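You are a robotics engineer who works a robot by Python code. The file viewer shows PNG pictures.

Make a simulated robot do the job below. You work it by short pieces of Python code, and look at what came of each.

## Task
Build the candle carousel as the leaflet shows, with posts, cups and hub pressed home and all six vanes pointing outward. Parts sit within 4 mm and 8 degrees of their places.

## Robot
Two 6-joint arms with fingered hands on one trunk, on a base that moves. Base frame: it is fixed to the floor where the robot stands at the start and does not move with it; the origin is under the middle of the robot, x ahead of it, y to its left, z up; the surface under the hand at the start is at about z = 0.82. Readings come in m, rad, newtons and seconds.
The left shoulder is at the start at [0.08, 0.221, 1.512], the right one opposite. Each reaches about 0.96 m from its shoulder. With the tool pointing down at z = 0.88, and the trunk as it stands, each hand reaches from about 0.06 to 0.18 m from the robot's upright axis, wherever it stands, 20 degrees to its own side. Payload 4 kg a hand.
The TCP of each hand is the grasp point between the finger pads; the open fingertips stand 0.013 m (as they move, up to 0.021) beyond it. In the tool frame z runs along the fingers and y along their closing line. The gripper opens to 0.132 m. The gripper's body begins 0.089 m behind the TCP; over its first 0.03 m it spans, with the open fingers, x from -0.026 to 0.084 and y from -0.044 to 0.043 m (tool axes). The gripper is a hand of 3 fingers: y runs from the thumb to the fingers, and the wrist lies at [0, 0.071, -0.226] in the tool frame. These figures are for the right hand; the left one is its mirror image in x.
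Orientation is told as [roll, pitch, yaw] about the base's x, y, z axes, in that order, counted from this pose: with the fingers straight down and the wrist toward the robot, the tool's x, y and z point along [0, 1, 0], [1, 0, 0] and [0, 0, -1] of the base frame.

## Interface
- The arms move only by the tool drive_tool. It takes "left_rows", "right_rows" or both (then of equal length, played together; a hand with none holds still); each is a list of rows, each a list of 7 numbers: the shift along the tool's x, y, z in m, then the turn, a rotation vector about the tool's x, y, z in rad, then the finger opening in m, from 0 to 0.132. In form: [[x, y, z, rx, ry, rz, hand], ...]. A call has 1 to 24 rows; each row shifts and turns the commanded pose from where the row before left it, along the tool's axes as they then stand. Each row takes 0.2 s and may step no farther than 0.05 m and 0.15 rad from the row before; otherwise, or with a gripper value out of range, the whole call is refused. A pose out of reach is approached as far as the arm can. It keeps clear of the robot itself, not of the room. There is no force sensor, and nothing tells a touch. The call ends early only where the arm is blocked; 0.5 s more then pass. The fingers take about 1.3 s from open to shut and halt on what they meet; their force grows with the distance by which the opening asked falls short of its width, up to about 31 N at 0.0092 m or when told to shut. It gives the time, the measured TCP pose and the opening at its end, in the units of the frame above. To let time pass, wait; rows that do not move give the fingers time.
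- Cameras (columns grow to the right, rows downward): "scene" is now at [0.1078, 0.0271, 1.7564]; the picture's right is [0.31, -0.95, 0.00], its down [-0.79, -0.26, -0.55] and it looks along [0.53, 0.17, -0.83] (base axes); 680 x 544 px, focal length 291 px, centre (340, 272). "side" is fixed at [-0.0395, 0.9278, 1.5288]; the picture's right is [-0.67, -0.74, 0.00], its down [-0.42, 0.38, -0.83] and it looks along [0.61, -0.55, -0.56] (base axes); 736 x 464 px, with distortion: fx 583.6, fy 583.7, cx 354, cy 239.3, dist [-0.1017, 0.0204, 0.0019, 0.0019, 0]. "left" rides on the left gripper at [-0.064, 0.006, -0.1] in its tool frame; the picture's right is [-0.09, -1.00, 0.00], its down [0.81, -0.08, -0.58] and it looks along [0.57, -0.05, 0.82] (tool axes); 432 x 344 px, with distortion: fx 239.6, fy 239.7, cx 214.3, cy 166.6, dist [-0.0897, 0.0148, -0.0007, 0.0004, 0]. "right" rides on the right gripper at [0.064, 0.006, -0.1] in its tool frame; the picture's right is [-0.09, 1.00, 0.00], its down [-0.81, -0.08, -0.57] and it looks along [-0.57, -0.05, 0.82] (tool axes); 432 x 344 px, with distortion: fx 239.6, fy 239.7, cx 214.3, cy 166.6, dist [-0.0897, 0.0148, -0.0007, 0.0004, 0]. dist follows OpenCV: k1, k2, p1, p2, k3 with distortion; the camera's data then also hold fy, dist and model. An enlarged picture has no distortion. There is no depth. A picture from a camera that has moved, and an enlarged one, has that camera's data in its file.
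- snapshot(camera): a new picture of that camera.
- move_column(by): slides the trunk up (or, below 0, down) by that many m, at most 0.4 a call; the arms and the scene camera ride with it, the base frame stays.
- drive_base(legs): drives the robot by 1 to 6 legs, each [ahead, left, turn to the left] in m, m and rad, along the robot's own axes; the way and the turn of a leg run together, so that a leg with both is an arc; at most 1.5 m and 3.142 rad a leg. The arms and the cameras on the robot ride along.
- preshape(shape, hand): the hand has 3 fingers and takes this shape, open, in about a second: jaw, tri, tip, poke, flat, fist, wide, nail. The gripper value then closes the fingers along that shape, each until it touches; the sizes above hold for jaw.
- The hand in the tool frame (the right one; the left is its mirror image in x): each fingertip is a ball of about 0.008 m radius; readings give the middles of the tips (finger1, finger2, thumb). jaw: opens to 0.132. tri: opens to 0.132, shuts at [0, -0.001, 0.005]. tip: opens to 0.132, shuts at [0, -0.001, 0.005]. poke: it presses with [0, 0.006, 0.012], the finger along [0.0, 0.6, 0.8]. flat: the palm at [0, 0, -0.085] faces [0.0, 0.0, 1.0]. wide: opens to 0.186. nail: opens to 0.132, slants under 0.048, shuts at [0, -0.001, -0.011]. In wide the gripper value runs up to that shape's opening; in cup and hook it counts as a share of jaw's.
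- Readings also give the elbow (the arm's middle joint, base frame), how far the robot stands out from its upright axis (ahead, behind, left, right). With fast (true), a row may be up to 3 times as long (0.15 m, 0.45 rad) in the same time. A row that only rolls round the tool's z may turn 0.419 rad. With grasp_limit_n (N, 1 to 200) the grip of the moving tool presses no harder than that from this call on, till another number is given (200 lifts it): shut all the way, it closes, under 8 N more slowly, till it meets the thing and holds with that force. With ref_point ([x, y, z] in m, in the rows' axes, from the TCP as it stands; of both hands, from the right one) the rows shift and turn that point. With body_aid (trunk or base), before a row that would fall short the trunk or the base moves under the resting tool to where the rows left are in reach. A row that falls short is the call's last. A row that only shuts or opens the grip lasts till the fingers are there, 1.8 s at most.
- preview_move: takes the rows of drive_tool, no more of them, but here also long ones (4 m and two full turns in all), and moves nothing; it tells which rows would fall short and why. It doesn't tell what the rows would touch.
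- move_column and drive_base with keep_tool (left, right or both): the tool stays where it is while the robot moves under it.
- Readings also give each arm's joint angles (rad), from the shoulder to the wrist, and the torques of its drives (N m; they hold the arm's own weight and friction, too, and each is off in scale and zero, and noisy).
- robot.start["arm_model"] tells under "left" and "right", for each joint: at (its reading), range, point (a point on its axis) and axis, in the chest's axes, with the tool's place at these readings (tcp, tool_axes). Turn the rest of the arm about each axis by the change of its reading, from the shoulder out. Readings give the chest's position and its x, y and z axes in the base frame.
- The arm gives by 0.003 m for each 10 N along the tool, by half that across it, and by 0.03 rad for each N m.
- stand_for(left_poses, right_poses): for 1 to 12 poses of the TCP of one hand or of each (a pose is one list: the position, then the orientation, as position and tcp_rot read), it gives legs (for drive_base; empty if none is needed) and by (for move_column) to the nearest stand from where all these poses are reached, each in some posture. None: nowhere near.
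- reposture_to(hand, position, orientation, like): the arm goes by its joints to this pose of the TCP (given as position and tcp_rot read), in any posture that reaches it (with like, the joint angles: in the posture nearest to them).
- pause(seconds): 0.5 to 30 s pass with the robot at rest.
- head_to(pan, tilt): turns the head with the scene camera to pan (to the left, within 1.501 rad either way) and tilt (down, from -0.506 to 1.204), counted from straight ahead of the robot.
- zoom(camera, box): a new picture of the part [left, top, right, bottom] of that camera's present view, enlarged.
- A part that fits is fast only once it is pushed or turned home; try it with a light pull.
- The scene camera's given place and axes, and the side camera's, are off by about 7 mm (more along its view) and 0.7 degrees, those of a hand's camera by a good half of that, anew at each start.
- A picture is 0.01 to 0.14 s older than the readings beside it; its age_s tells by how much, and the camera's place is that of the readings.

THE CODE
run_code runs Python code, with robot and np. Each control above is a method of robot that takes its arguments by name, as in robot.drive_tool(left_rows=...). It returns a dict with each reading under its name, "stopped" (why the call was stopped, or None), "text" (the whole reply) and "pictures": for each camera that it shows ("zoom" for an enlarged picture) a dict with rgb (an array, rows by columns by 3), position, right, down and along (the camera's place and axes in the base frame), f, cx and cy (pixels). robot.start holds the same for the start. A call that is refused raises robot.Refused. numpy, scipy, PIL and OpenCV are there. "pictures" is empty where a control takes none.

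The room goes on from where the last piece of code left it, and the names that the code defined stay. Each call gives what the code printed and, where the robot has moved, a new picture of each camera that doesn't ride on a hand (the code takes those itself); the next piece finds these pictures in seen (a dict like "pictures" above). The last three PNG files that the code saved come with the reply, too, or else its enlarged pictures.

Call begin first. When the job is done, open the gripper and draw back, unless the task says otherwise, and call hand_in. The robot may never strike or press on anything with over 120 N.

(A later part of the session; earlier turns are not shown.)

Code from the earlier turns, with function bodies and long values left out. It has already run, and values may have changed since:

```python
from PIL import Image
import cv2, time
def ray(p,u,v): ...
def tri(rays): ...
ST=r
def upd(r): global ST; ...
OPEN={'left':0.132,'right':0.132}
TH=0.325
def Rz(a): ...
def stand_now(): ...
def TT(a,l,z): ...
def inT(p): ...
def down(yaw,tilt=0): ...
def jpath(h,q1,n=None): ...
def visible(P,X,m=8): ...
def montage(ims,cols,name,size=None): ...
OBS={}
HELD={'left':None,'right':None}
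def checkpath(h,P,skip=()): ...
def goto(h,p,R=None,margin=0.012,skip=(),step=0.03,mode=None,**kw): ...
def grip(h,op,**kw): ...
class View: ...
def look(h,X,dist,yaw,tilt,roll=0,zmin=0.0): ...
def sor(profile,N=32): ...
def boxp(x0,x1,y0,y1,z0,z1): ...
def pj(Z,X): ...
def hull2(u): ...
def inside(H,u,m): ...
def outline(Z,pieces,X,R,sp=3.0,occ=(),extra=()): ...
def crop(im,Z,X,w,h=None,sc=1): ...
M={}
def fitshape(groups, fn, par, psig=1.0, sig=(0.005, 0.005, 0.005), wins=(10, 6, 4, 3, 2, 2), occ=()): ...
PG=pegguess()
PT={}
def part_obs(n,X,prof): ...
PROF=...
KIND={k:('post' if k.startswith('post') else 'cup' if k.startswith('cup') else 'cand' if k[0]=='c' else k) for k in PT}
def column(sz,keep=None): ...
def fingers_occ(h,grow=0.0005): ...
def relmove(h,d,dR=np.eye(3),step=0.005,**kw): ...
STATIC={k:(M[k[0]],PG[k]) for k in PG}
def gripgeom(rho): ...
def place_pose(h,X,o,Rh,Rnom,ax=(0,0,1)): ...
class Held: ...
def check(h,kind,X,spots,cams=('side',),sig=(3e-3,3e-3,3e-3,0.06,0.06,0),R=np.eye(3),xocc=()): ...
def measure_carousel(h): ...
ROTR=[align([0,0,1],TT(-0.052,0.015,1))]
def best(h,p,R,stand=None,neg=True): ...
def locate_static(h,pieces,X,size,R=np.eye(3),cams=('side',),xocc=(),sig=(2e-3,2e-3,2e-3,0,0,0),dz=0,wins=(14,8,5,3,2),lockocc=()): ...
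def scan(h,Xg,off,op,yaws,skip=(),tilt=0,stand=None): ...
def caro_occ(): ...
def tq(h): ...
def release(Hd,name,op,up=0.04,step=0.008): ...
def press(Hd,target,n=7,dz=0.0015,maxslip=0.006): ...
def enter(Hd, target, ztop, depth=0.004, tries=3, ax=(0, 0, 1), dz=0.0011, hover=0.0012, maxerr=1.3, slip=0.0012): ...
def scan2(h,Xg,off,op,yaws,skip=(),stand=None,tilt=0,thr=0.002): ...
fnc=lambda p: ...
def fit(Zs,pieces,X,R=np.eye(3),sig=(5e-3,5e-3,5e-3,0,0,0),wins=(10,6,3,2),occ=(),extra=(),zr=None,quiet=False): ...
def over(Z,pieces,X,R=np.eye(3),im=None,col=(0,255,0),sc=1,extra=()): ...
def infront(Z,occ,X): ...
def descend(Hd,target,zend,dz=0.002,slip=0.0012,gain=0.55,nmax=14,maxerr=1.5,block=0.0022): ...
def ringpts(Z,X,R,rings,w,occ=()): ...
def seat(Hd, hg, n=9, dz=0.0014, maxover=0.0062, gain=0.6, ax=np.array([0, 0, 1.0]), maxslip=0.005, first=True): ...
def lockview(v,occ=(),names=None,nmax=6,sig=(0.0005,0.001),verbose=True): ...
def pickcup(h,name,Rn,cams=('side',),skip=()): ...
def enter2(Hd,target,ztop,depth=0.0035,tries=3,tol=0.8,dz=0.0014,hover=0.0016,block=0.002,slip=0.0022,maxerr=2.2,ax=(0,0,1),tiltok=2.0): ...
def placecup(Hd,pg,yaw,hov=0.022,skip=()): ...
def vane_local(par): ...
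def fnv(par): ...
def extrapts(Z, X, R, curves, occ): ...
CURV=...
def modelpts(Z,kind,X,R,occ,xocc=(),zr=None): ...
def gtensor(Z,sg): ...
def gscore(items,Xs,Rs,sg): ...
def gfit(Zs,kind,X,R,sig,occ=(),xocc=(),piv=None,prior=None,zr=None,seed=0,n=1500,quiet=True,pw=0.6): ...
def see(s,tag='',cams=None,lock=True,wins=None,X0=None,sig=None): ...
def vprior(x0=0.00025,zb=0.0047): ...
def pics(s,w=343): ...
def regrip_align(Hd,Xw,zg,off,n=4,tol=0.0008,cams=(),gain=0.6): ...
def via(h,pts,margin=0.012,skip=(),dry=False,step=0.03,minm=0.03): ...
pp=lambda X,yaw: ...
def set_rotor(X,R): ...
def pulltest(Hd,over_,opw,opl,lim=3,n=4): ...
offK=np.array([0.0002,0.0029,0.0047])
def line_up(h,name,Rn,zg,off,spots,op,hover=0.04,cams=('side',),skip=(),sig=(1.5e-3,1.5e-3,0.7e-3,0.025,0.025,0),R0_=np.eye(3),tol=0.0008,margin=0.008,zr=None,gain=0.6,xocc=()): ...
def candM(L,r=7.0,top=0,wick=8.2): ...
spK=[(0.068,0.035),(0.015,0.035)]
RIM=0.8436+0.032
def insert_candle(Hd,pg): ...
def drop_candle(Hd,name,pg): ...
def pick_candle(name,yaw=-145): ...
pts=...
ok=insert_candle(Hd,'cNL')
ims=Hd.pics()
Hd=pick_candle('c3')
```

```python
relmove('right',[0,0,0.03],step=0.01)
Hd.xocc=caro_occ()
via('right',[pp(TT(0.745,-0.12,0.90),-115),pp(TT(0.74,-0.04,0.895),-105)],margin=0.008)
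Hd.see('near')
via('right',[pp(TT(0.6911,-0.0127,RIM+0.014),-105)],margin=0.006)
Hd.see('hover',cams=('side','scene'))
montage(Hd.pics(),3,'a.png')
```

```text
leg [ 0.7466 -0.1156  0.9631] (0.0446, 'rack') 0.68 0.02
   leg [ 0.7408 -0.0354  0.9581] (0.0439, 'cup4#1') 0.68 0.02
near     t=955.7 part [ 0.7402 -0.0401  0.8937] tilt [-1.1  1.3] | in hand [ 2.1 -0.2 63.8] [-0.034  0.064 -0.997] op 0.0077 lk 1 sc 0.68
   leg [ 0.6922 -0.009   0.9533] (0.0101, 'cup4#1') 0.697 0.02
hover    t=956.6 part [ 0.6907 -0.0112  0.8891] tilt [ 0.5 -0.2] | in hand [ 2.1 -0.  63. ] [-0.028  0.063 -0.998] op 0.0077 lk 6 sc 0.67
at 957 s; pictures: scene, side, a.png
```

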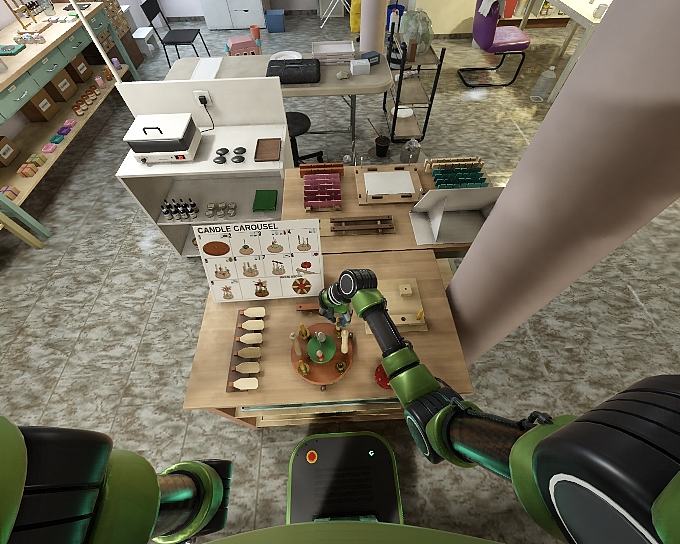

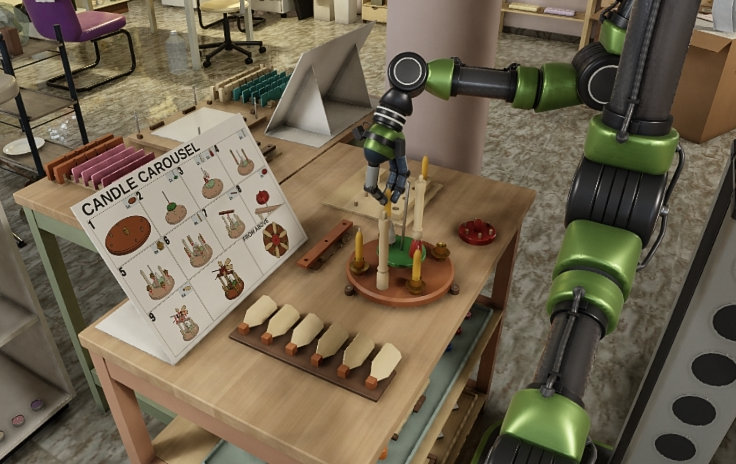

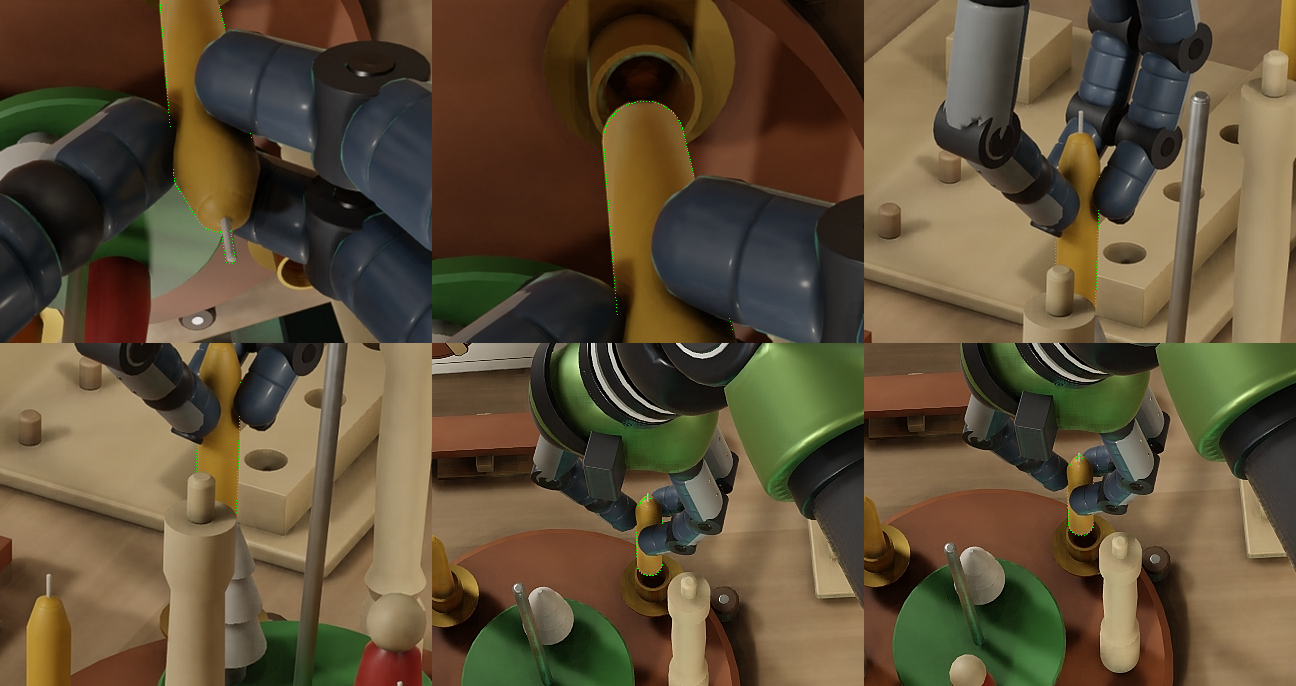

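```python
def cull(Z,W,occ,pad=2,tol=0.002):
    u=pj(Z,W); d=np.linalg.norm(W-Z['position'],axis=1); keep=np.ones(len(W),bool); lo,hi=u.min(0)-5,u.max(0)+5
    for p in occ:
        if ((p-Z['position'])@Z['along']).min()<0.01: continue
        q=pj(Z,p)
        if (q.max(0)<lo).any() or (q.min(0)>hi).any(): continue
        dd=np.linalg.norm(p-Z['position'],axis=1); keep&=~(inside(hull2(q),u,pad)&(d>0.5*(dd.min()+dd.mean())-tol))
    return keep
def modelpts(Z,kind,X,R,occ,xocc=(),zr=None):
    P3,N=outline(Z,M[kind],X,R)
    if len(P3): k=cull(Z,P3@R.T+X,list(occ)+list(xocc)); P3,N=P3[k],N[k]
    if kind in CURV and np.linalg.norm(X-Z['position'])<CURVD.get(kind,0.3):
        cv_=CURV[kind](R.T@(Z['position']-X)) if callable(CURV[kind]) else CURV[kind]
        for c in cv_:
            a,b=extrapts(Z,X,R,[(c[0],c[1],False)],())
            if len(a) and c[2]: k=cull(Z,a@R.T+X,list(occ)+list(xocc)); a,b=a[k],b[k]
            P3=np.vstack([P3,a]); N=np.vstack([N,b])
    if zr is not None: k=(P3[:,2]>=zr[0])&(P3[:,2]<=zr[1]); P3,N=P3[k],N[k]
    return P3,N
CURVD={}
Hd.cams=('side','scene'); Hd.see('hover')
ok=insert_candle(Hd,'cFR'); print(ok)
if ok:
    drop_candle(Hd,'c3','cFR'); ims=Hd.pics()[:4]
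    via('right',[(TT(0.745,-0.05,0.98),down(-108)),(TT(0.73,-0.29,0.97),down(-140))])
    Hd=pick_candle('c4',-140)
    montage(ims+Hd.pics(),4,'a.png')
```

```text
hover    t=956.6 part [ 0.6909 -0.011   0.8899] tilt [ 0.6 -0.6] | in hand [ 2.3 -0.2 62.2] [-0.024  0.068 -0.997] op 0.0077 lk 6 sc 0.66
centre   t=957.6 part [ 0.691  -0.0134  0.8812] tilt [ 0.5 -0.6] | in hand [ 2.9 -0.2 61.8] [-0.026  0.067 -0.997] op 0.0077 lk 6 sc 0.67
centre   t=958.2 part [ 0.6909 -0.0132  0.8796] tilt [ 0.5 -0.5] | in hand [ 2.8 -0.2 61.9] [-0.026  0.067 -0.997] op 0.0077 lk 6 sc 0.67
down     t=958.9 part [ 0.6918 -0.0119  0.8769] tilt [ 0.6 -0.6] | in hand [ 2.6 -0.2 62. ] [-0.024  0.068 -0.997] op 0.0077 lk 5 sc 0.67
      over 0.4 slid -0.1
down     t=959.7 part [ 0.6892 -0.0127  0.8737] tilt [ 1.5 -0.7] | in hand [ 1.4 -0.2 62. ] [-0.01   0.067 -0.998] op 0.0077 lk 5 sc 0.66
      over 0.1 slid -0.1
down     t=960.5 part [ 0.6896 -0.0129  0.8708] tilt [ 1.1 -0.7] | in hand [ 1.8 -0.2 62. ] [-0.016  0.069 -0.997] op 0.0077 lk 4 sc 0.65
      over 0.2 slid -0.1
down     t=961.6 part [ 0.6913 -0.0135  0.8678] tilt [2.  0.6] | in hand [ 1.6  1.3 62.7] [-0.006  0.04  -0.999] op 0.0048 lk 4 sc 0.66
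      over 0.9 slid -0.8
down     t=962.6 part [ 0.6908 -0.0131  0.865 ] tilt [0.9 0.4] | in hand [ 2.3  0.5 62.6] [-0.023  0.05  -0.998] op 0.0056 lk 4 sc 0.66
      over 1.0 slid -0.7
down     t=963.2 part [ 0.6912 -0.0132  0.863 ] tilt [ 0.5 -0.6] | in hand [ 2.8 -0.4 62.4] [-0.026  0.069 -0.997] op 0.005 lk 4 sc 0.66
      over 0.6 slid -0.5
down     t=963.7 part [ 0.6907 -0.0129  0.8612] tilt [ 0.6 -0.9] | in hand [ 2.3 -0.6 62.7] [-0.024  0.071 -0.997] op 0.0053 lk 4 sc 0.66
      over 0.7 slid -0.8
down     t=964.4 part [ 0.6909 -0.0128  0.8603] tilt [0.6 0.2] | in hand [ 2.9  0.5 62.5] [-0.028  0.055 -0.998] op 0.0054 lk 4 sc 0.65
      over 1.0 slid -0.6
down     t=965.1 part [ 0.6909 -0.0133  0.8574] tilt [0.6 0.4] | in hand [ 3.1  0.7 62.7] [-0.03   0.051 -0.998] op 0.0051 lk 4 sc 0.66
      over 0.0 slid -0.8
down     t=965.7 part [ 0.6911 -0.0129  0.8574] tilt [-0.5  0.3] | in hand [ 3.7  0.4 62.9] [-0.047  0.057 -0.997] op 0.0051 lk 4 sc 0.65
      over 1.8 slid -1.0
down     t=966.2 part [ 0.6915 -0.0129  0.857 ] tilt [-0.6  0.4] | in hand [ 3.8  0.6 62.2] [-0.047  0.055 -0.997] op 0.005 lk 4 sc 0.65
      over 2.4 slid -0.3
down     t=966.9 part [ 0.6908 -0.0128  0.8571] tilt [0.3 0.8] | in hand [ 2.9  1.1 61.2] [-0.034  0.045 -0.998] op 0.006 lk 4 sc 0.65
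      over 3.0 slid 0.7
True
left     t=970.8 part [ 0.6904 -0.0126  0.8571] tilt [-0.  -0.2] | in hand [  5.5  -3.8 110. ] [-0.038  0.065 -0.997] op 0.0224 lk 5 sc 0.68
   leg [ 0.745 -0.05   0.98 ] (0.0165, 'c3#1') 0.689 0.02
   leg [ 0.73 -0.29  0.97] (0.0388, 'c4#1') 0.69 0.02
hover    t=975.6 part [ 0.7318 -0.2975  0.8298] tilt [-0.2  0.1] | in hand [ -1.    1.9 108.8] [-0.007  0.002 -1.   ] op 0.0222 lk 2 sc 0.69
align    t=977.2 part [ 0.7317 -0.2976  0.8297] tilt [-0.1  0.2] | in hand [ 0.1  3.  66.5] [-0.002 -0.004 -1.   ] op 0.0222 lk 1 sc 0.68
    err [-0.0468  0.1993 -1.786 ]
align    t=977.8 part [ 0.7317 -0.2976  0.8295] tilt [-0.2  0.2] | in hand [ 1.   3.3 64.6] [-0.002 -0.003 -1.   ] op 0.0222 lk 1 sc 0.68
    err [ 0.3193 -0.6091  0.1215]
closed   t=980.0 part [ 0.7331 -0.2969  0.8305] tilt [-2.2 -1.2] | in hand [ 1.   1.8 63.5] [-0.007  0.04  -0.999] op 0.0081 lk 0 sc 0.64
lift     t=981.8 part [ 0.7321 -0.2956  0.8645] tilt [-2.7 -1.7] | in hand [ 0.1  1.  64.3] [-0.006  0.052 -0.999] op 0.0082 lk 2 sc 0.64
at 982 s; pictures: scene, side, a.png
```

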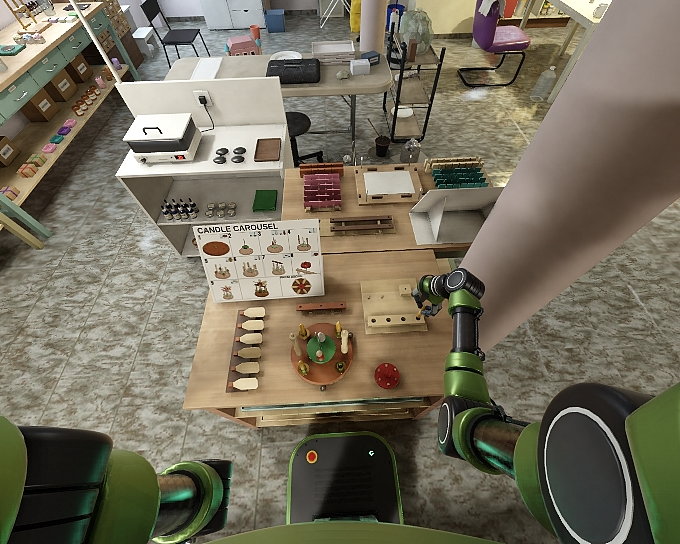

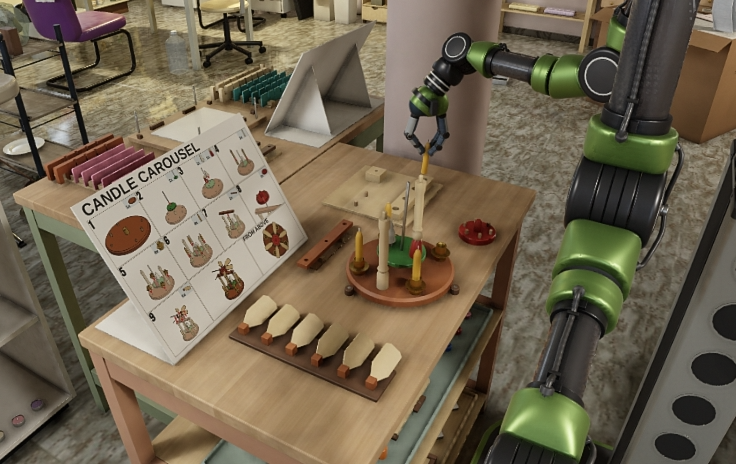

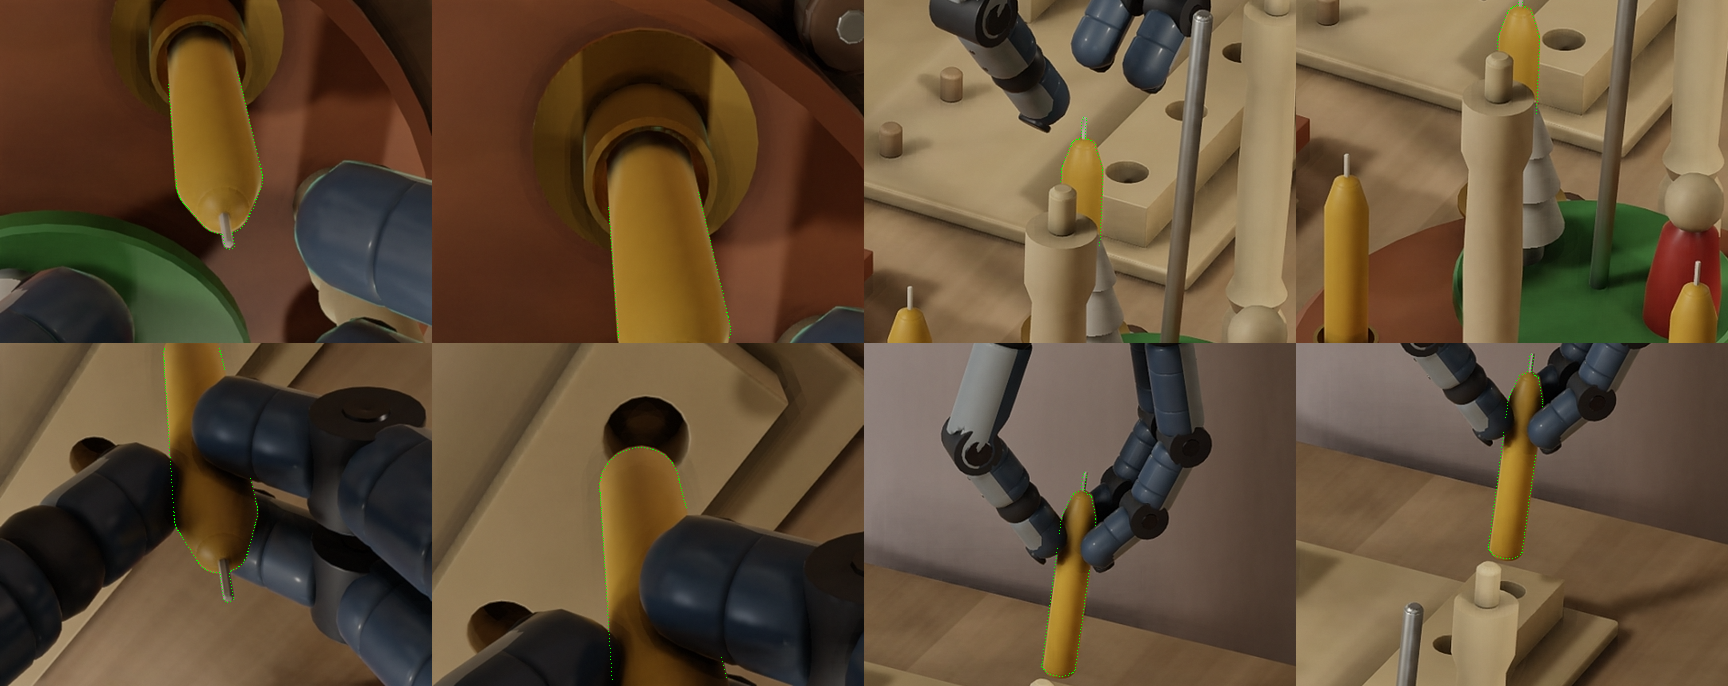

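```python
relmove('right',[0,0,0.03],step=0.01)
Hd.xocc=caro_occ(); Hd.cams=('side',)
via('right',[pp(TT(0.62,-0.19,0.90),-105),pp(TT(0.535,-0.08,0.90),-82),pp(TT(0.535,-0.02,0.90),-78),pp(TT(0.5722,-0.0126,RIM+0.014),-78)],margin=0.008)
Hd.see('hover'); ok=insert_candle(Hd,'cNR'); print(ok)
if ok:
    drop_candle(Hd,'c4','cNR')
montage(Hd.pics(),4,'a.png')
```

```text
leg [ 0.6214 -0.1859  0.9642] (0.0413, 'hub') 0.439 0.02
   leg [ 0.5346 -0.0757  0.9642] (0.0272, 'hub') 0.435 0.03
   leg [ 0.5343 -0.0157  0.9642] (0.032, 'cup3#1') 0.461 0.03
   leg [ 0.5715 -0.0083  0.9538] (0.0102, 'cup3#1') 0.497 0.03
hover    t=988.9 part [ 0.5705 -0.0124  0.8882] tilt [1.4 1. ] | in hand [-1.2  1.1 64.4] [ 0.022  0.043 -0.999] op 0.0071 lk 2 sc 0.68
centre   t=989.7 part [ 0.5712 -0.0132  0.883 ] tilt [0.5 0.3] | in hand [-1.7  1.2 64.3] [ 0.029  0.039 -0.999] op 0.0071 lk 2 sc 0.68
centre   t=990.3 part [ 0.5711 -0.013   0.8791] tilt [0.7 0.5] | in hand [-1.3  1.4 63. ] [ 0.033  0.037 -0.999] op 0.0071 lk 1 sc 0.68
centre   t=990.6 part [ 0.5717 -0.0125  0.8787] tilt [0.8 0.5] | in hand [-1.4  1.3 63.3] [ 0.035  0.037 -0.999] op 0.0071 lk 1 sc 0.68
down     t=991.4 part [ 0.5726 -0.0134  0.8757] tilt [0.7 0.3] | in hand [-1.8  1.2 64.2] [ 0.031  0.041 -0.999] op 0.0071 lk 1 sc 0.68
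      over 0.8 slid -0.9
down     t=992.3 part [ 0.5717 -0.0122  0.8713] tilt [0.3 0.1] | in hand [-1.3  1.1 64.3] [ 0.024  0.042 -0.999] op 0.0071 lk 1 sc 0.68
      over -0.5 slid -1.0
down     t=993.0 part [ 0.5725 -0.0129  0.8682] tilt [0.4 0. ] | in hand [-1.4  1.  64.7] [ 0.023  0.043 -0.999] op 0.0071 lk 1 sc 0.66
      over -0.2 slid -1.3
down     t=993.8 part [ 0.5723 -0.0131  0.8653] tilt [-0.1 -0.3] | in hand [-1.2  0.9 64.9] [ 0.017  0.045 -0.999] op 0.0071 lk 1 sc 0.66
      over 0.2 slid -1.6
down     t=994.5 part [ 0.5724 -0.013   0.8639] tilt [ 0.9 -0.5] | in hand [-2.4  0.5 64.9] [ 0.033  0.053 -0.998] op 0.0071 lk 1 sc 0.66
      over 0.3 slid -1.5
down     t=995.2 part [ 0.5718 -0.0131  0.862 ] tilt [-0.2 -0.5] | in hand [-1.1  0.7 64.7] [ 0.015  0.048 -0.999] op 0.0071 lk 1 sc 0.67
      over -0.1 slid -1.4
down     t=995.8 part [ 0.5717 -0.0127  0.8606] tilt [-0.   0.1] | in hand [-1.5  1.3 64.8] [ 0.019  0.04  -0.999] op 0.0071 lk 1 sc 0.67
      over 0.1 slid -1.5
down     t=996.3 part [ 0.5728 -0.0126  0.8586] tilt [-0.4 -0.2] | in hand [-0.8  1.  65.1] [ 0.012  0.043 -0.999] op 0.0071 lk 1 sc 0.66
      over 0.1 slid -1.8
down     t=996.9 part [ 0.5723 -0.0131  0.8579] tilt [-0.4 -0.2] | in hand [-1.2  1.1 65.2] [ 0.012  0.043 -0.999] op 0.0071 lk 1 sc 0.67
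      over 1.0 slid -1.8
down     t=997.4 part [ 0.5724 -0.0129  0.8563] tilt [-0.4 -0.3] | in hand [-1.3  0.9 65.3] [ 0.011  0.047 -0.999] op 0.0071 lk 1 sc 0.66
      over 1.2 slid -1.9
down     t=998.2 part [ 0.5728 -0.0128  0.8553] tilt [-0.6  0.4] | in hand [-1.4  1.5 65.3] [ 0.011  0.032 -0.999] op 0.0071 lk 1 sc 0.66
      over 1.7 slid -1.9
down     t=998.6 part [ 0.5724 -0.0126  0.8553] tilt [-0.2  0.2] | in hand [-1.8  1.4 65. ] [ 0.018  0.037 -0.999] op 0.0071 lk 1 sc 0.65
      over 3.0 slid -1.6
down     t=999.0 part [ 0.5735 -0.0143  0.8557] tilt [-0.2  1. ] | in hand [-1.4  2.7 64. ] [ 0.02   0.023 -1.   ] op 0.0074 lk 1 sc 0.65
      over 4.0 slid -0.7
True
left     t=1002.6 part [ 0.5724 -0.0128  0.8567] tilt [-0.4  0.1] | in hand [ -2.2  -0.6 111.1] [ 0.013  0.039 -0.999] op 0.0213 lk 1 sc 0.68
at 1003 s; pictures: scene, side, a.png
```

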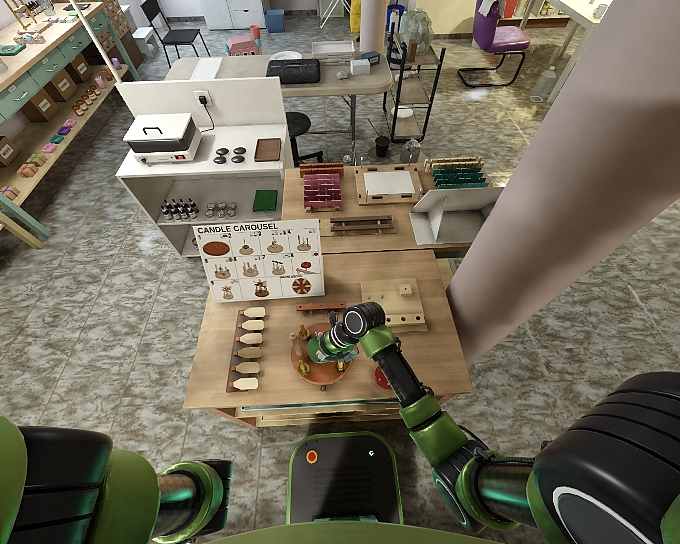

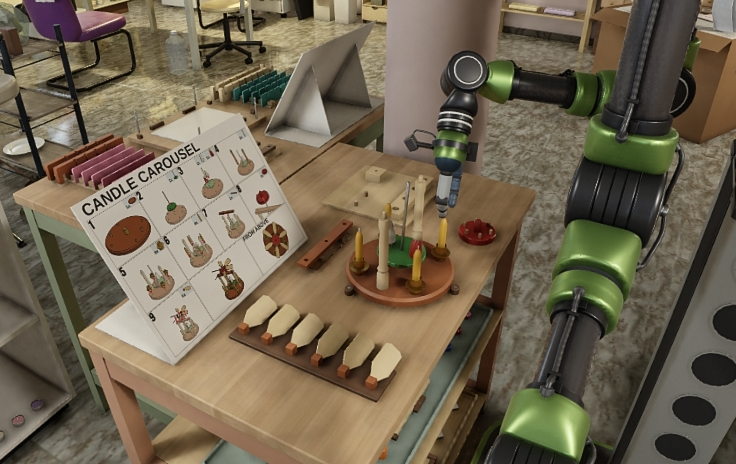

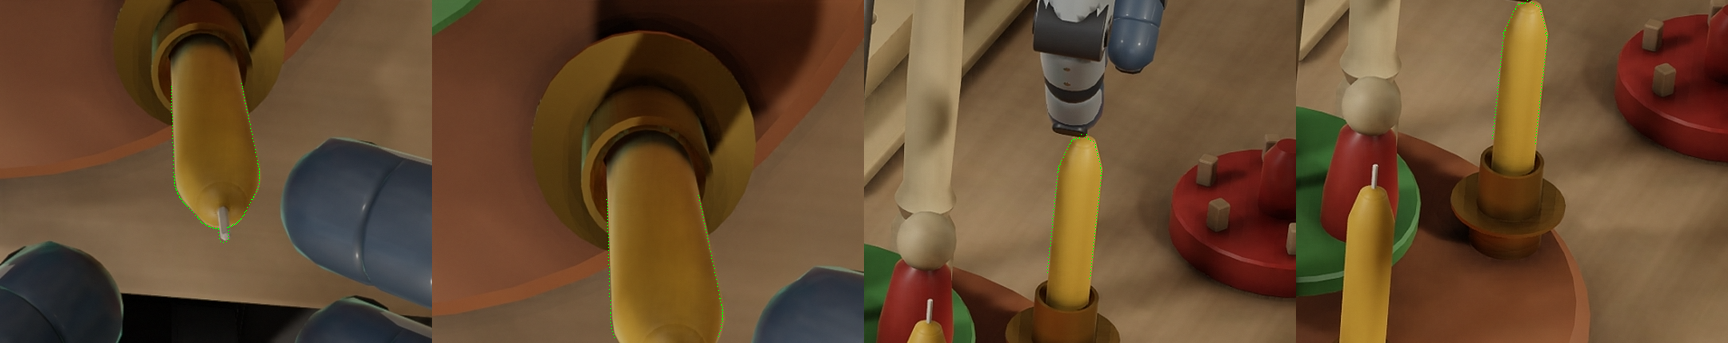

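```python
via('right',[(TT(0.53,-0.04,0.985),down(-78)),(TT(0.53,-0.13,0.97),down(-90))])
XH=TT(0.541,-0.161,0.835); ZH=[]
for yaw,tilt,dist in [(-90,0,0.2),(-150,-15,0.2),(-100,30,0.2)]:
    p_,R_=look('right',XH,dist,yaw,tilt)
    try: goto('right',p_,R_,margin=0.02)
    except Exception as ex: print(ex); continue
    if OPEN['right']<0.06: grip('right',0.075)
    v=View('right'); lockview(v,fingers_occ('right')+caro_occ()); ZH.append(v.z(XH,62))
ZH.append(View('side').z(XH,62))
montage([cv2.resize(Z['rgb'],None,fx=1.6,fy=1.6,interpolation=cv2.INTER_CUBIC) if Z['rgb'].shape[1]<500 else Z['rgb'] for Z in ZH],2,'a.png')
```

```text
leg [ 0.53  -0.04   0.985] (0.0183, 'c4#1') 0.442 0.02
   leg [ 0.53 -0.13  0.97] (0.0483, 'c4#1') 0.423 0.03
  no lock
no safe path [('l', (0.0174, 'hub'), np.float64(0.237), np.float64(0.07)), ('j', (0.0136, 'hub'), np.float64(0.224), np.float64(0.06))]
  lock right ['s2'] [ 0.2  0.1  0.2  0.2 -0.2  0. ] res [-0.1 -0.1]
at 1009 s; pictures: scene, side, a.png
```

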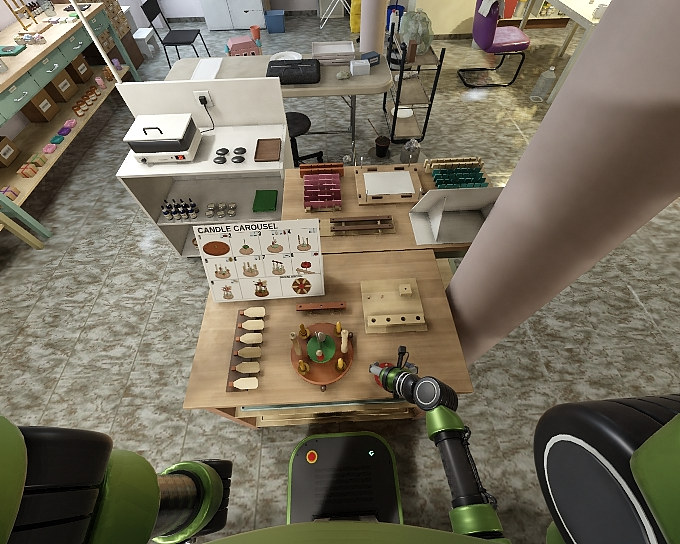

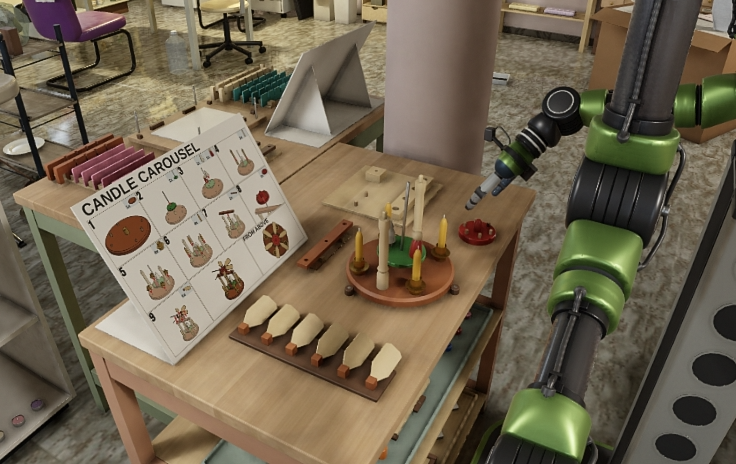

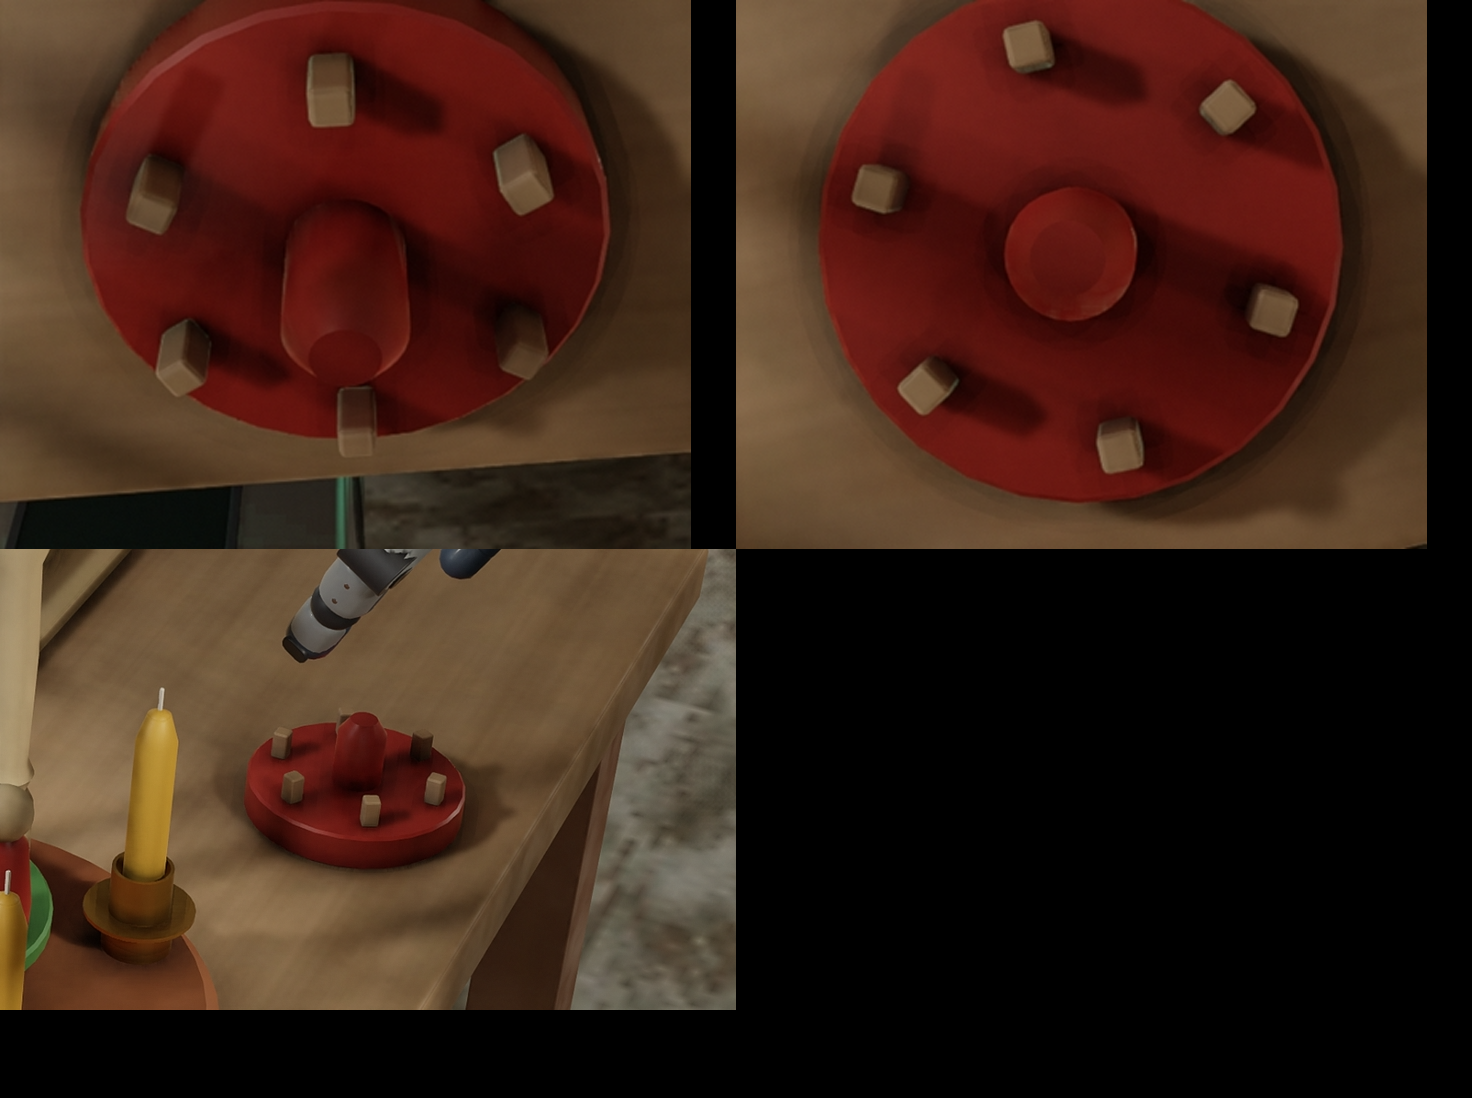

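```python
sc=lambda p:((p[0]+.5)/1.6-.5,(p[1]+.5)/1.6-.5)
A=[(331,110),(528,195),(523,363),(356,441),(180,378),(151,217),(345,358)]
B=[(1027,46),(1228,107),(1272,313),(1120,451),(925,390),(875,189),(1066,256)]
C=[(283,732),(345,712),(423,734),(436,778),(371,800),(293,776),(363,719)]
Q=[]
for a_,b_,c_ in zip(A,B,C):
    X_,e=tri([ray(ZH[0],*sc(a_)),ray(ZH[1],*sc((b_[0]-736,b_[1]))),ray(ZH[2],c_[0],c_[1]-549)]); Q.append(inT(X_)); print(inT(X_),np.round(np.array(e)*1000,1))
Q=np.array(Q); c_=Q[:6].mean(0); print(c_,np.hypot(*(Q[:6]-c_)[:,:2].T),np.degrees(np.arctan2(Q[:6,1]-c_[1],Q[:6,0]-c_[0])))
```

```text
[ 0.5749 -0.1624  0.8448] [0.1 0.2 0.2]
[ 0.5593 -0.1878  0.8446] [0.4 0.2 0.3]
[ 0.529  -0.1867  0.8447] [0.1 0.4 0.3]
[ 0.5152 -0.1603  0.8445] [0.2 0.2 0.2]
[ 0.531  -0.1349  0.8446] [0.3 0.2 0.1]
[ 0.561  -0.1358  0.845 ] [0.3 0.3 0.2]
[ 0.5454 -0.1613  0.8603] [0.1 0.3 0.3]
[ 0.5451 -0.1613  0.8447] [0.0298 0.0301 0.03   0.0299 0.0299 0.03  ] [  -2.125   -61.779  -122.3066  177.9939  117.9766   58.0435]
at 1009 s; pictures: none, as the robot has not moved
```

```python
XHub=TT(0.5451,-0.1613,0.82); RHub=Rz(TH+np.radians(-2.0))
fd=lambda p:sor([(r/1000,z/1000) for r,z in [(p[0]-p[2],0),(p[0],p[2]),(p[0],p[1]-p[2]),(p[0]-p[2],p[1])]],N=48)
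fk_=lambda p:sor([(r/1000,z/1000) for r,z in [(p[0],14),(p[0],p[1]),(p[2],p[3])]])
def fpg(p,R=RHub): return [(boxp(p[0]-p[1],p[0]+p[1],-p[1],p[1],14,p[2])/1000)@Rz(np.pi/3*k).T@R.T for k in range(6)]
pd_,_=fitshape([(ZH,XHub)],fd,[39.5,14,1],psig=2,sig=(0.3e-3,0.3e-3,0.2e-3))
pk_,_=fitshape([(ZH,XHub)],fk_,[9,33,5,40.3],psig=2,sig=(0.3e-3,0.3e-3,0.2e-3))
pp_,_=fitshape([(ZH,XHub)],fpg,[30,3,24.7],psig=1,sig=(0.3e-3,0.3e-3,0.2e-3),wins=(5,4,3,2,2))
LAY={'hub':[fd(pd_),fk_(pk_)]+[[p] for p in fpg(pp_,np.eye(3))]}
M['hub']=sum(LAY['hub'],[])
_mp=modelpts
def modelpts(Z,kind,X,R,occ,xocc=(),zr=None):
    if kind not in LAY: return _mp(Z,kind,X,R,occ,xocc,zr)
    P=[];NN=[]; L=LAY[kind]
    for i,pcs in enumerate(L):
        P3,N=outline(Z,pcs,X,R,sp=3.0 if i else 5.0)
        if len(P3)==0: continue
        others=[p@R.T+X for j,l in enumerate(L) if j!=i and j>0 for p in l]
        k=cull(Z,P3@R.T+X,list(occ)+list(xocc)+others); P.append(P3[k]); NN.append(N[k])
    P3,N=np.vstack(P),np.vstack(NN)
    if zr is not None: k=(P3[:,2]>=zr[0])&(P3[:,2]<=zr[1]); P3,N=P3[k],N[k]
    return P3,N
def ov2(Z,kind,X,R,occ=(),xocc=(),sc=1):
    im=cv2.resize(Z['rgb'],None,fx=sc,fy=sc,interpolation=cv2.INTER_CUBIC); P3,N=modelpts(Z,kind,X,R,occ,xocc)
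    for u in (pj(Z,P3@R.T+X)+.5)*sc-.5: im[int(round(u[1])),int(round(u[0]))]=(0,255,0)
    return im
XHub,RHub=gfit(ZH,'hub',XHub,RHub,(0.5e-3,0.5e-3,0.3e-3,0.003,0.003,0.02),quiet=False); print(np.degrees(np.arctan2(*inT(RHub[:,0])[1::-1])))
PT['hub']=XHub; KIND['hub']='hub'; PROF['hub']=[(40,0,25),(9,25,41)]; OBS.pop('hub'); part_obs('hub',XHub,PROF['hub'])
montage([ov2(Z,'hub',XHub,RHub,sc=1.6 if i<2 else 1) for i,Z in enumerate(ZH)],2,'a.png')
```

```text
par [39.96 14.25  1.26] med 0.26
    [ 0.5453 -0.1614  0.8201]
par [ 9.03 34.03  5.41 39.7 ] med 0.25
    [ 0.5453 -0.1613  0.8203]
par [30.06  2.9  23.89] med 0.48
    [ 0.5453 -0.1613  0.8209]
  gfit [ 0.5452 -0.1613  0.8204] tilt [-0. -0.] score 0.656 [694, 729, 426]
-2.015567454726418
at 1009 s; pictures: a.png
```

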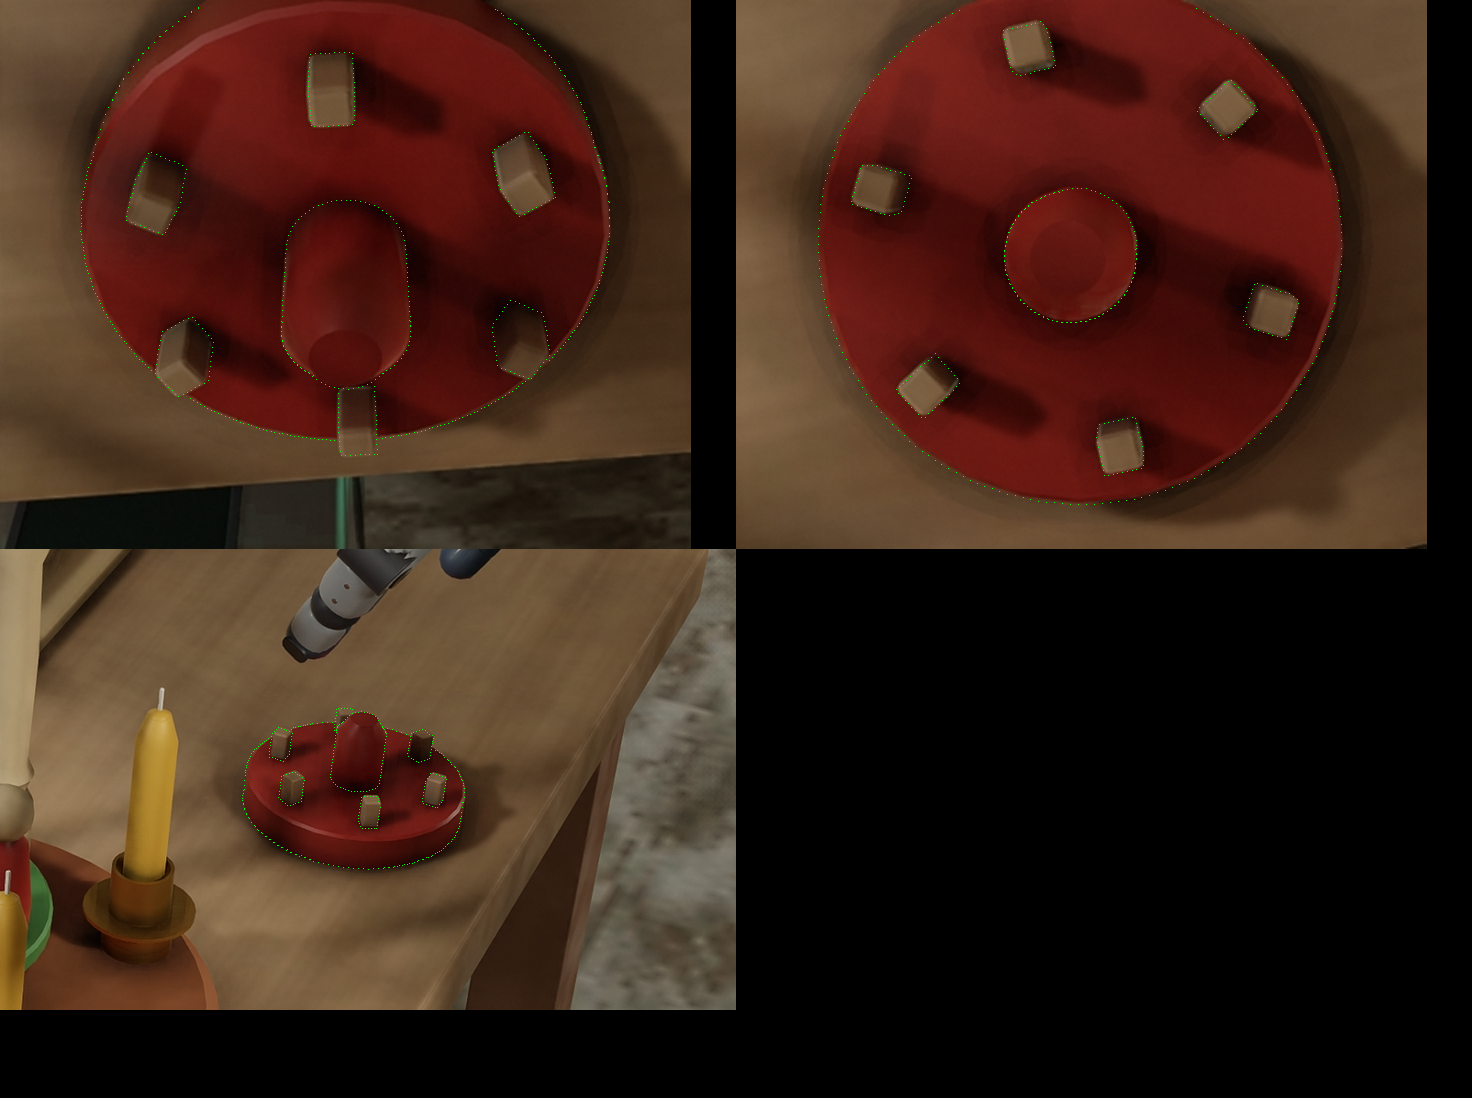

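```python
x,y,hd,s0=stand_now(); print(s0,ST['trunk travel left (down, up)'],ST['right_joint angles'])
for h in ('right','left'):
  for sz in (1.50,1.54,1.58):
    for yw in (180,0):
        r=[best(h,TT(*P_),down(yw),(x,y,hd,sz)) for P_ in [(0.8018,0.0467,0.844),(0.8018,0.0467,0.95),(0.75,0.0467,1.06),(0.63,0.0467,1.06),(0.63,0.0467,1.0)]]
        print(h,sz,yw,[round(float(a[0]),2) for a in r],r[0][1],r[3][1])
```

```text
1.5692 [-0.824, 0.016] [-0.019, -0.59, 0.0, 1.906, 0.827, -0.862, 1.162]
right 1.5 180 [0.64, 0.47, 0.38, 0.38, 0.35] [-0.5383  0.4399  0.      0.9298 -0.4805 -0.803  -2.3637] [-0.7697  0.1101  0.      2.0427 -0.4676 -1.6047 -2.5186]
right 1.5 0 [-9.0, -9.0, -0.44, -0.54, -0.41] None [-0.5692  0.3821  0.      1.6592  0.6769 -2.5497  1.0453]
right 1.54 180 [0.65, 0.52, 0.42, 0.36, 0.36] [-0.5383  0.5125  0.      0.6838 -0.579  -0.6532 -2.2322] [-0.7697  0.0661  0.      1.9696 -0.4686 -1.5001 -2.4657]
right 1.54 0 [-9.0, -9.0, -0.34, -0.46, -0.32] None [-0.5692  0.3492  0.      1.5871  0.5922 -2.4651  0.9403]
right 1.58 180 [-9.0, 0.58, 0.46, 0.36, 0.36] None [-0.7697  0.0344  0.      1.8851 -0.4751 -1.3966 -2.4126]
right 1.58 0 [-9.0, -9.0, -0.23, -0.37, -0.22] None [-0.5692  0.327   0.      1.5012  0.5269 -2.3733  0.8535]
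left 1.5 180 [0.38, 0.26, 0.21, 0.31, 0.37] [-0.3695  0.296   0.      1.1481 -0.3271 -0.8034 -2.625 ] [-0.5589 -0.0372  0.      2.2155 -0.3476 -1.5567 -2.6934]
left 1.5 0 [-9.0, -0.15, -0.57, -0.68, -0.54] None [-0.393   0.2743  0.      1.8204  0.5947 -2.6882  0.8505]
left 1.54 180 [0.45, 0.3, 0.24, 0.35, 0.42] [-0.3695  0.3385  0.      0.9636 -0.3815 -0.6702 -2.5518] [-0.5589 -0.086   0.      2.1383 -0.3507 -1.4383 -2.6502]
left 1.54 0 [-9.0, 0.04, -0.47, -0.59, -0.44] None [-0.393   0.2367  0.      1.7491  0.4915 -2.5949  0.7332]
left 1.58 180 [0.58, 0.34, 0.27, 0.39, 0.46] [-0.3695  0.4197  0.      0.7061 -0.4933 -0.5102 -2.4177] [-0.5589 -0.1204  0.      2.0505 -0.3589 -1.3237 -2.607 ]
left 1.58 0 [-9.0, -9.0, -0.37, -0.49, -0.33] None [-0.393   0.2101  0.      1.6654  0.4199 -2.4956  0.6467]
at 1009 s; pictures: none, as the robot has not moved
```

```python
goto('right',TT(0.62,-0.24,1.02),down(-100,10),margin=0.02)
grip('right',0.04)
for P_ in [(0.72,-0.2,1.08),(0.75,-0.15,1.08),(0.68,-0.25,1.08),(0.75,-0.25,1.08)]:
  for yw in (150,180):
    m,q=best('right',TT(*P_),down(yw)); Pth=jpath('right',q); print(P_,yw,round(m,2),q,checkpath('right',Pth),np.round(np.min([inT(p) for p,R in Pth],0),3),np.round(np.max([inT(p) for p,R in Pth],0),3))
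```

```text
(0.72, -0.2, 1.08) 150 0.47 [-0.1508  0.0432  0.      1.9677 -0.4202 -1.4408 -2.5328] ((0.1318, 'post1#1'), np.float64(0.309), np.float64(0.08), 0.1541) [ 0.623 -0.257  1.021] [ 0.773 -0.14   1.104]
(0.72, -0.2, 1.08) 180 -0.08 [-0.0591  0.0092  0.      2.0068 -0.0414 -1.3156 -3.0837] ((0.1174, 'post1#1'), np.float64(-0.077), np.float64(0.09), 0.1541) [ 0.623 -0.25   1.021] [ 0.769 -0.111  1.132]
(0.75, -0.15, 1.08) 150 0.54 [-0.2577  0.1439  0.      1.8442 -0.4763 -1.4625 -2.4347] ((0.1231, 'post1#1'), np.float64(0.309), np.float64(0.12), 0.1541) [ 0.623 -0.254  1.021] [ 0.789 -0.11   1.097]
(0.75, -0.15, 1.08) 180 0.03 [-0.1786  0.1007  0.      1.8986 -0.121  -1.3077 -2.9707] ((0.1078, 'post1#1'), np.float64(0.037), np.float64(0.09), 0.1541) [ 0.623 -0.249  1.021] [ 0.783 -0.083  1.125]
(0.68, -0.25, 1.08) 150 0.36 [-0.0216 -0.0715  0.      2.0942 -0.3478 -1.4082 -2.6465] ((0.1459, 'post1#1'), np.float64(0.309), np.float64(0.08), 0.1541) [ 0.623 -0.261  1.021] [ 0.756 -0.168  1.112]
(0.68, -0.25, 1.08) 180 -0.06 [ 0.0862 -0.0938  0.      2.1171  0.0554 -1.3238  3.0644] ((0.1584, 'post1#0'), np.float64(-0.067), np.float64(0.11), 0.1541) [ 0.622 -0.264  1.021] [ 0.677 -0.242  1.082]
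(0.75, -0.25, 1.08) 150 0.36 [-0.0174  0.1082  0.      1.8892 -0.3469 -1.3831 -2.6414] ((0.1566, 'post1#0'), np.float64(0.309), np.float64(0.08), 0.1541) [ 0.623 -0.263  1.021] [ 0.79  -0.173  1.108]
(0.75, -0.25, 1.08) 180 -0.08 [ 0.0716  0.0863  0.      1.9162  0.0459 -1.3024  3.077 ] ((0.1445, 'pillar'), np.float64(-0.079), np.float64(0.11), 0.1541) [ 0.623 -0.268  1.021] [ 0.747 -0.242  1.082]
at 1013 s; pictures: scene, side
```

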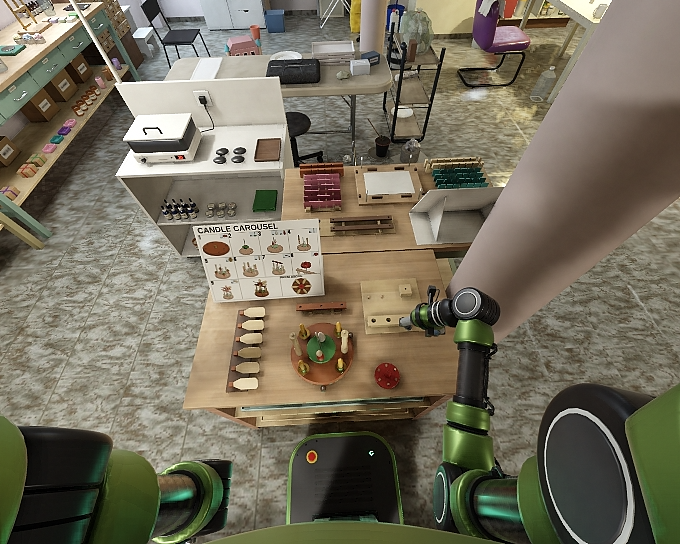

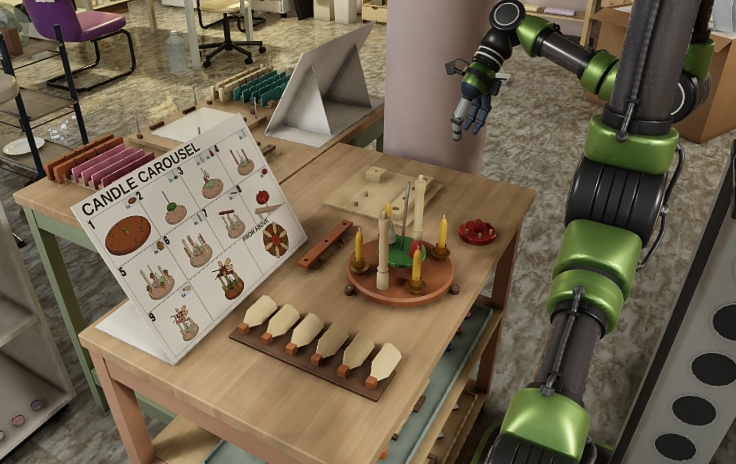

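```python
goto('right',TT(0.75,-0.15,1.08),down(150),mode='j')
column(1.54,keep='right')
goto('right',TT(0.68,0.0,1.085),down(172))
goto('right',TT(0.632,0.047,1.075),down(180))
v1=View('right'); lockview(v1,fingers_occ('right')+caro_occ())
vs=View('side'); vc=View('scene'); lockview(vc,caro_occ()+fingers_occ('right'),sig=(0.002,0.003))
TOPS={'sp':PT['rotor']+ROTR[0][:,2]*0.151,'L':PT['post2']+[0,0,0.160],'R':PT['post1']+[0,0,0.160]}
ZT={k:[v.z(X,hf_) for v,hf_ in ((v1,36),(vs,62),(vc,57)) if visible(v.P,X)] for k,X in TOPS.items()}
ims=[]
for k,nm in (('sp','rotor'),('L','post2'),('R','post1')):
    for Z in ZT[k]: ims.append(crop(over(Z,M[KIND[nm]],PT[nm],ROTR[0] if k=='sp' else np.eye(3)),Z,TOPS[k],300))
montage(ims,3,'a.png'); Image.fromarray(cv2.resize(v1.P['rgb'],None,fx=2,fy=2,interpolation=cv2.INTER_CUBIC)).save('b.png')
for nm in ('rotor','post'):
    print(nm,[tuple(np.round(np.array([np.hypot(p[0,0],p[0,1]),p[0,2],np.hypot(p[-1,0],p[-1,1]),p[-1,2]])*1000,1)) for p in M[nm]])
```

```text
lock right ['s3', 's1'] [ 0.4  0.5 -0.1 -0.4 -0.7 -0.1] res [-0.4  0.2 -0.   0. ]
  lock scene ['s3', 's2'] [-0.   0.1  0.1  0.1 -0.   0.3] res [-0.1  0.   0.1 -0. ]
rotor [(np.float64(46.7), np.float64(-7.4), np.float64(46.7), np.float64(-1.5)), (np.float64(46.7), np.float64(-1.5), np.float64(45.2), np.float64(0.0)), (np.float64(3.0), np.float64(0.0), np.float64(3.0), np.float64(150.9))]
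post [(np.float64(10.9), np.float64(0.0), np.float64(10.9), np.float64(30.0)), (np.float64(10.9), np.float64(30.0), np.float64(8.0), np.float64(37.0)), (np.float64(8.0), np.float64(37.0), np.float64(10.3), np.float64(42.3)), (np.float64(10.3), np.float64(42.3), np.float64(8.0), np.float64(48.3)), (np.float64(8.0), np.float64(48.3), np.float64(9.0), np.float64(89.5)), (np.float64(9.0), np.float64(89.5), np.float64(8.0), np.float64(126.1)), (np.float64(8.0), np.float64(126.1), np.float64(10.5), np.float64(132.1)), (np.float64(10.5), np.float64(132.1), np.float64(10.5), np.float64(150.5)), (np.float64(4.0), np.float64(150.5), np.float64(4.0), np.float64(163.0)), (np.float64(4.0), np.float64(163.0), np.float64(2.7), np.float64(164.5))]
at 1029 s; pictures: scene, side, a.png, b.png
```

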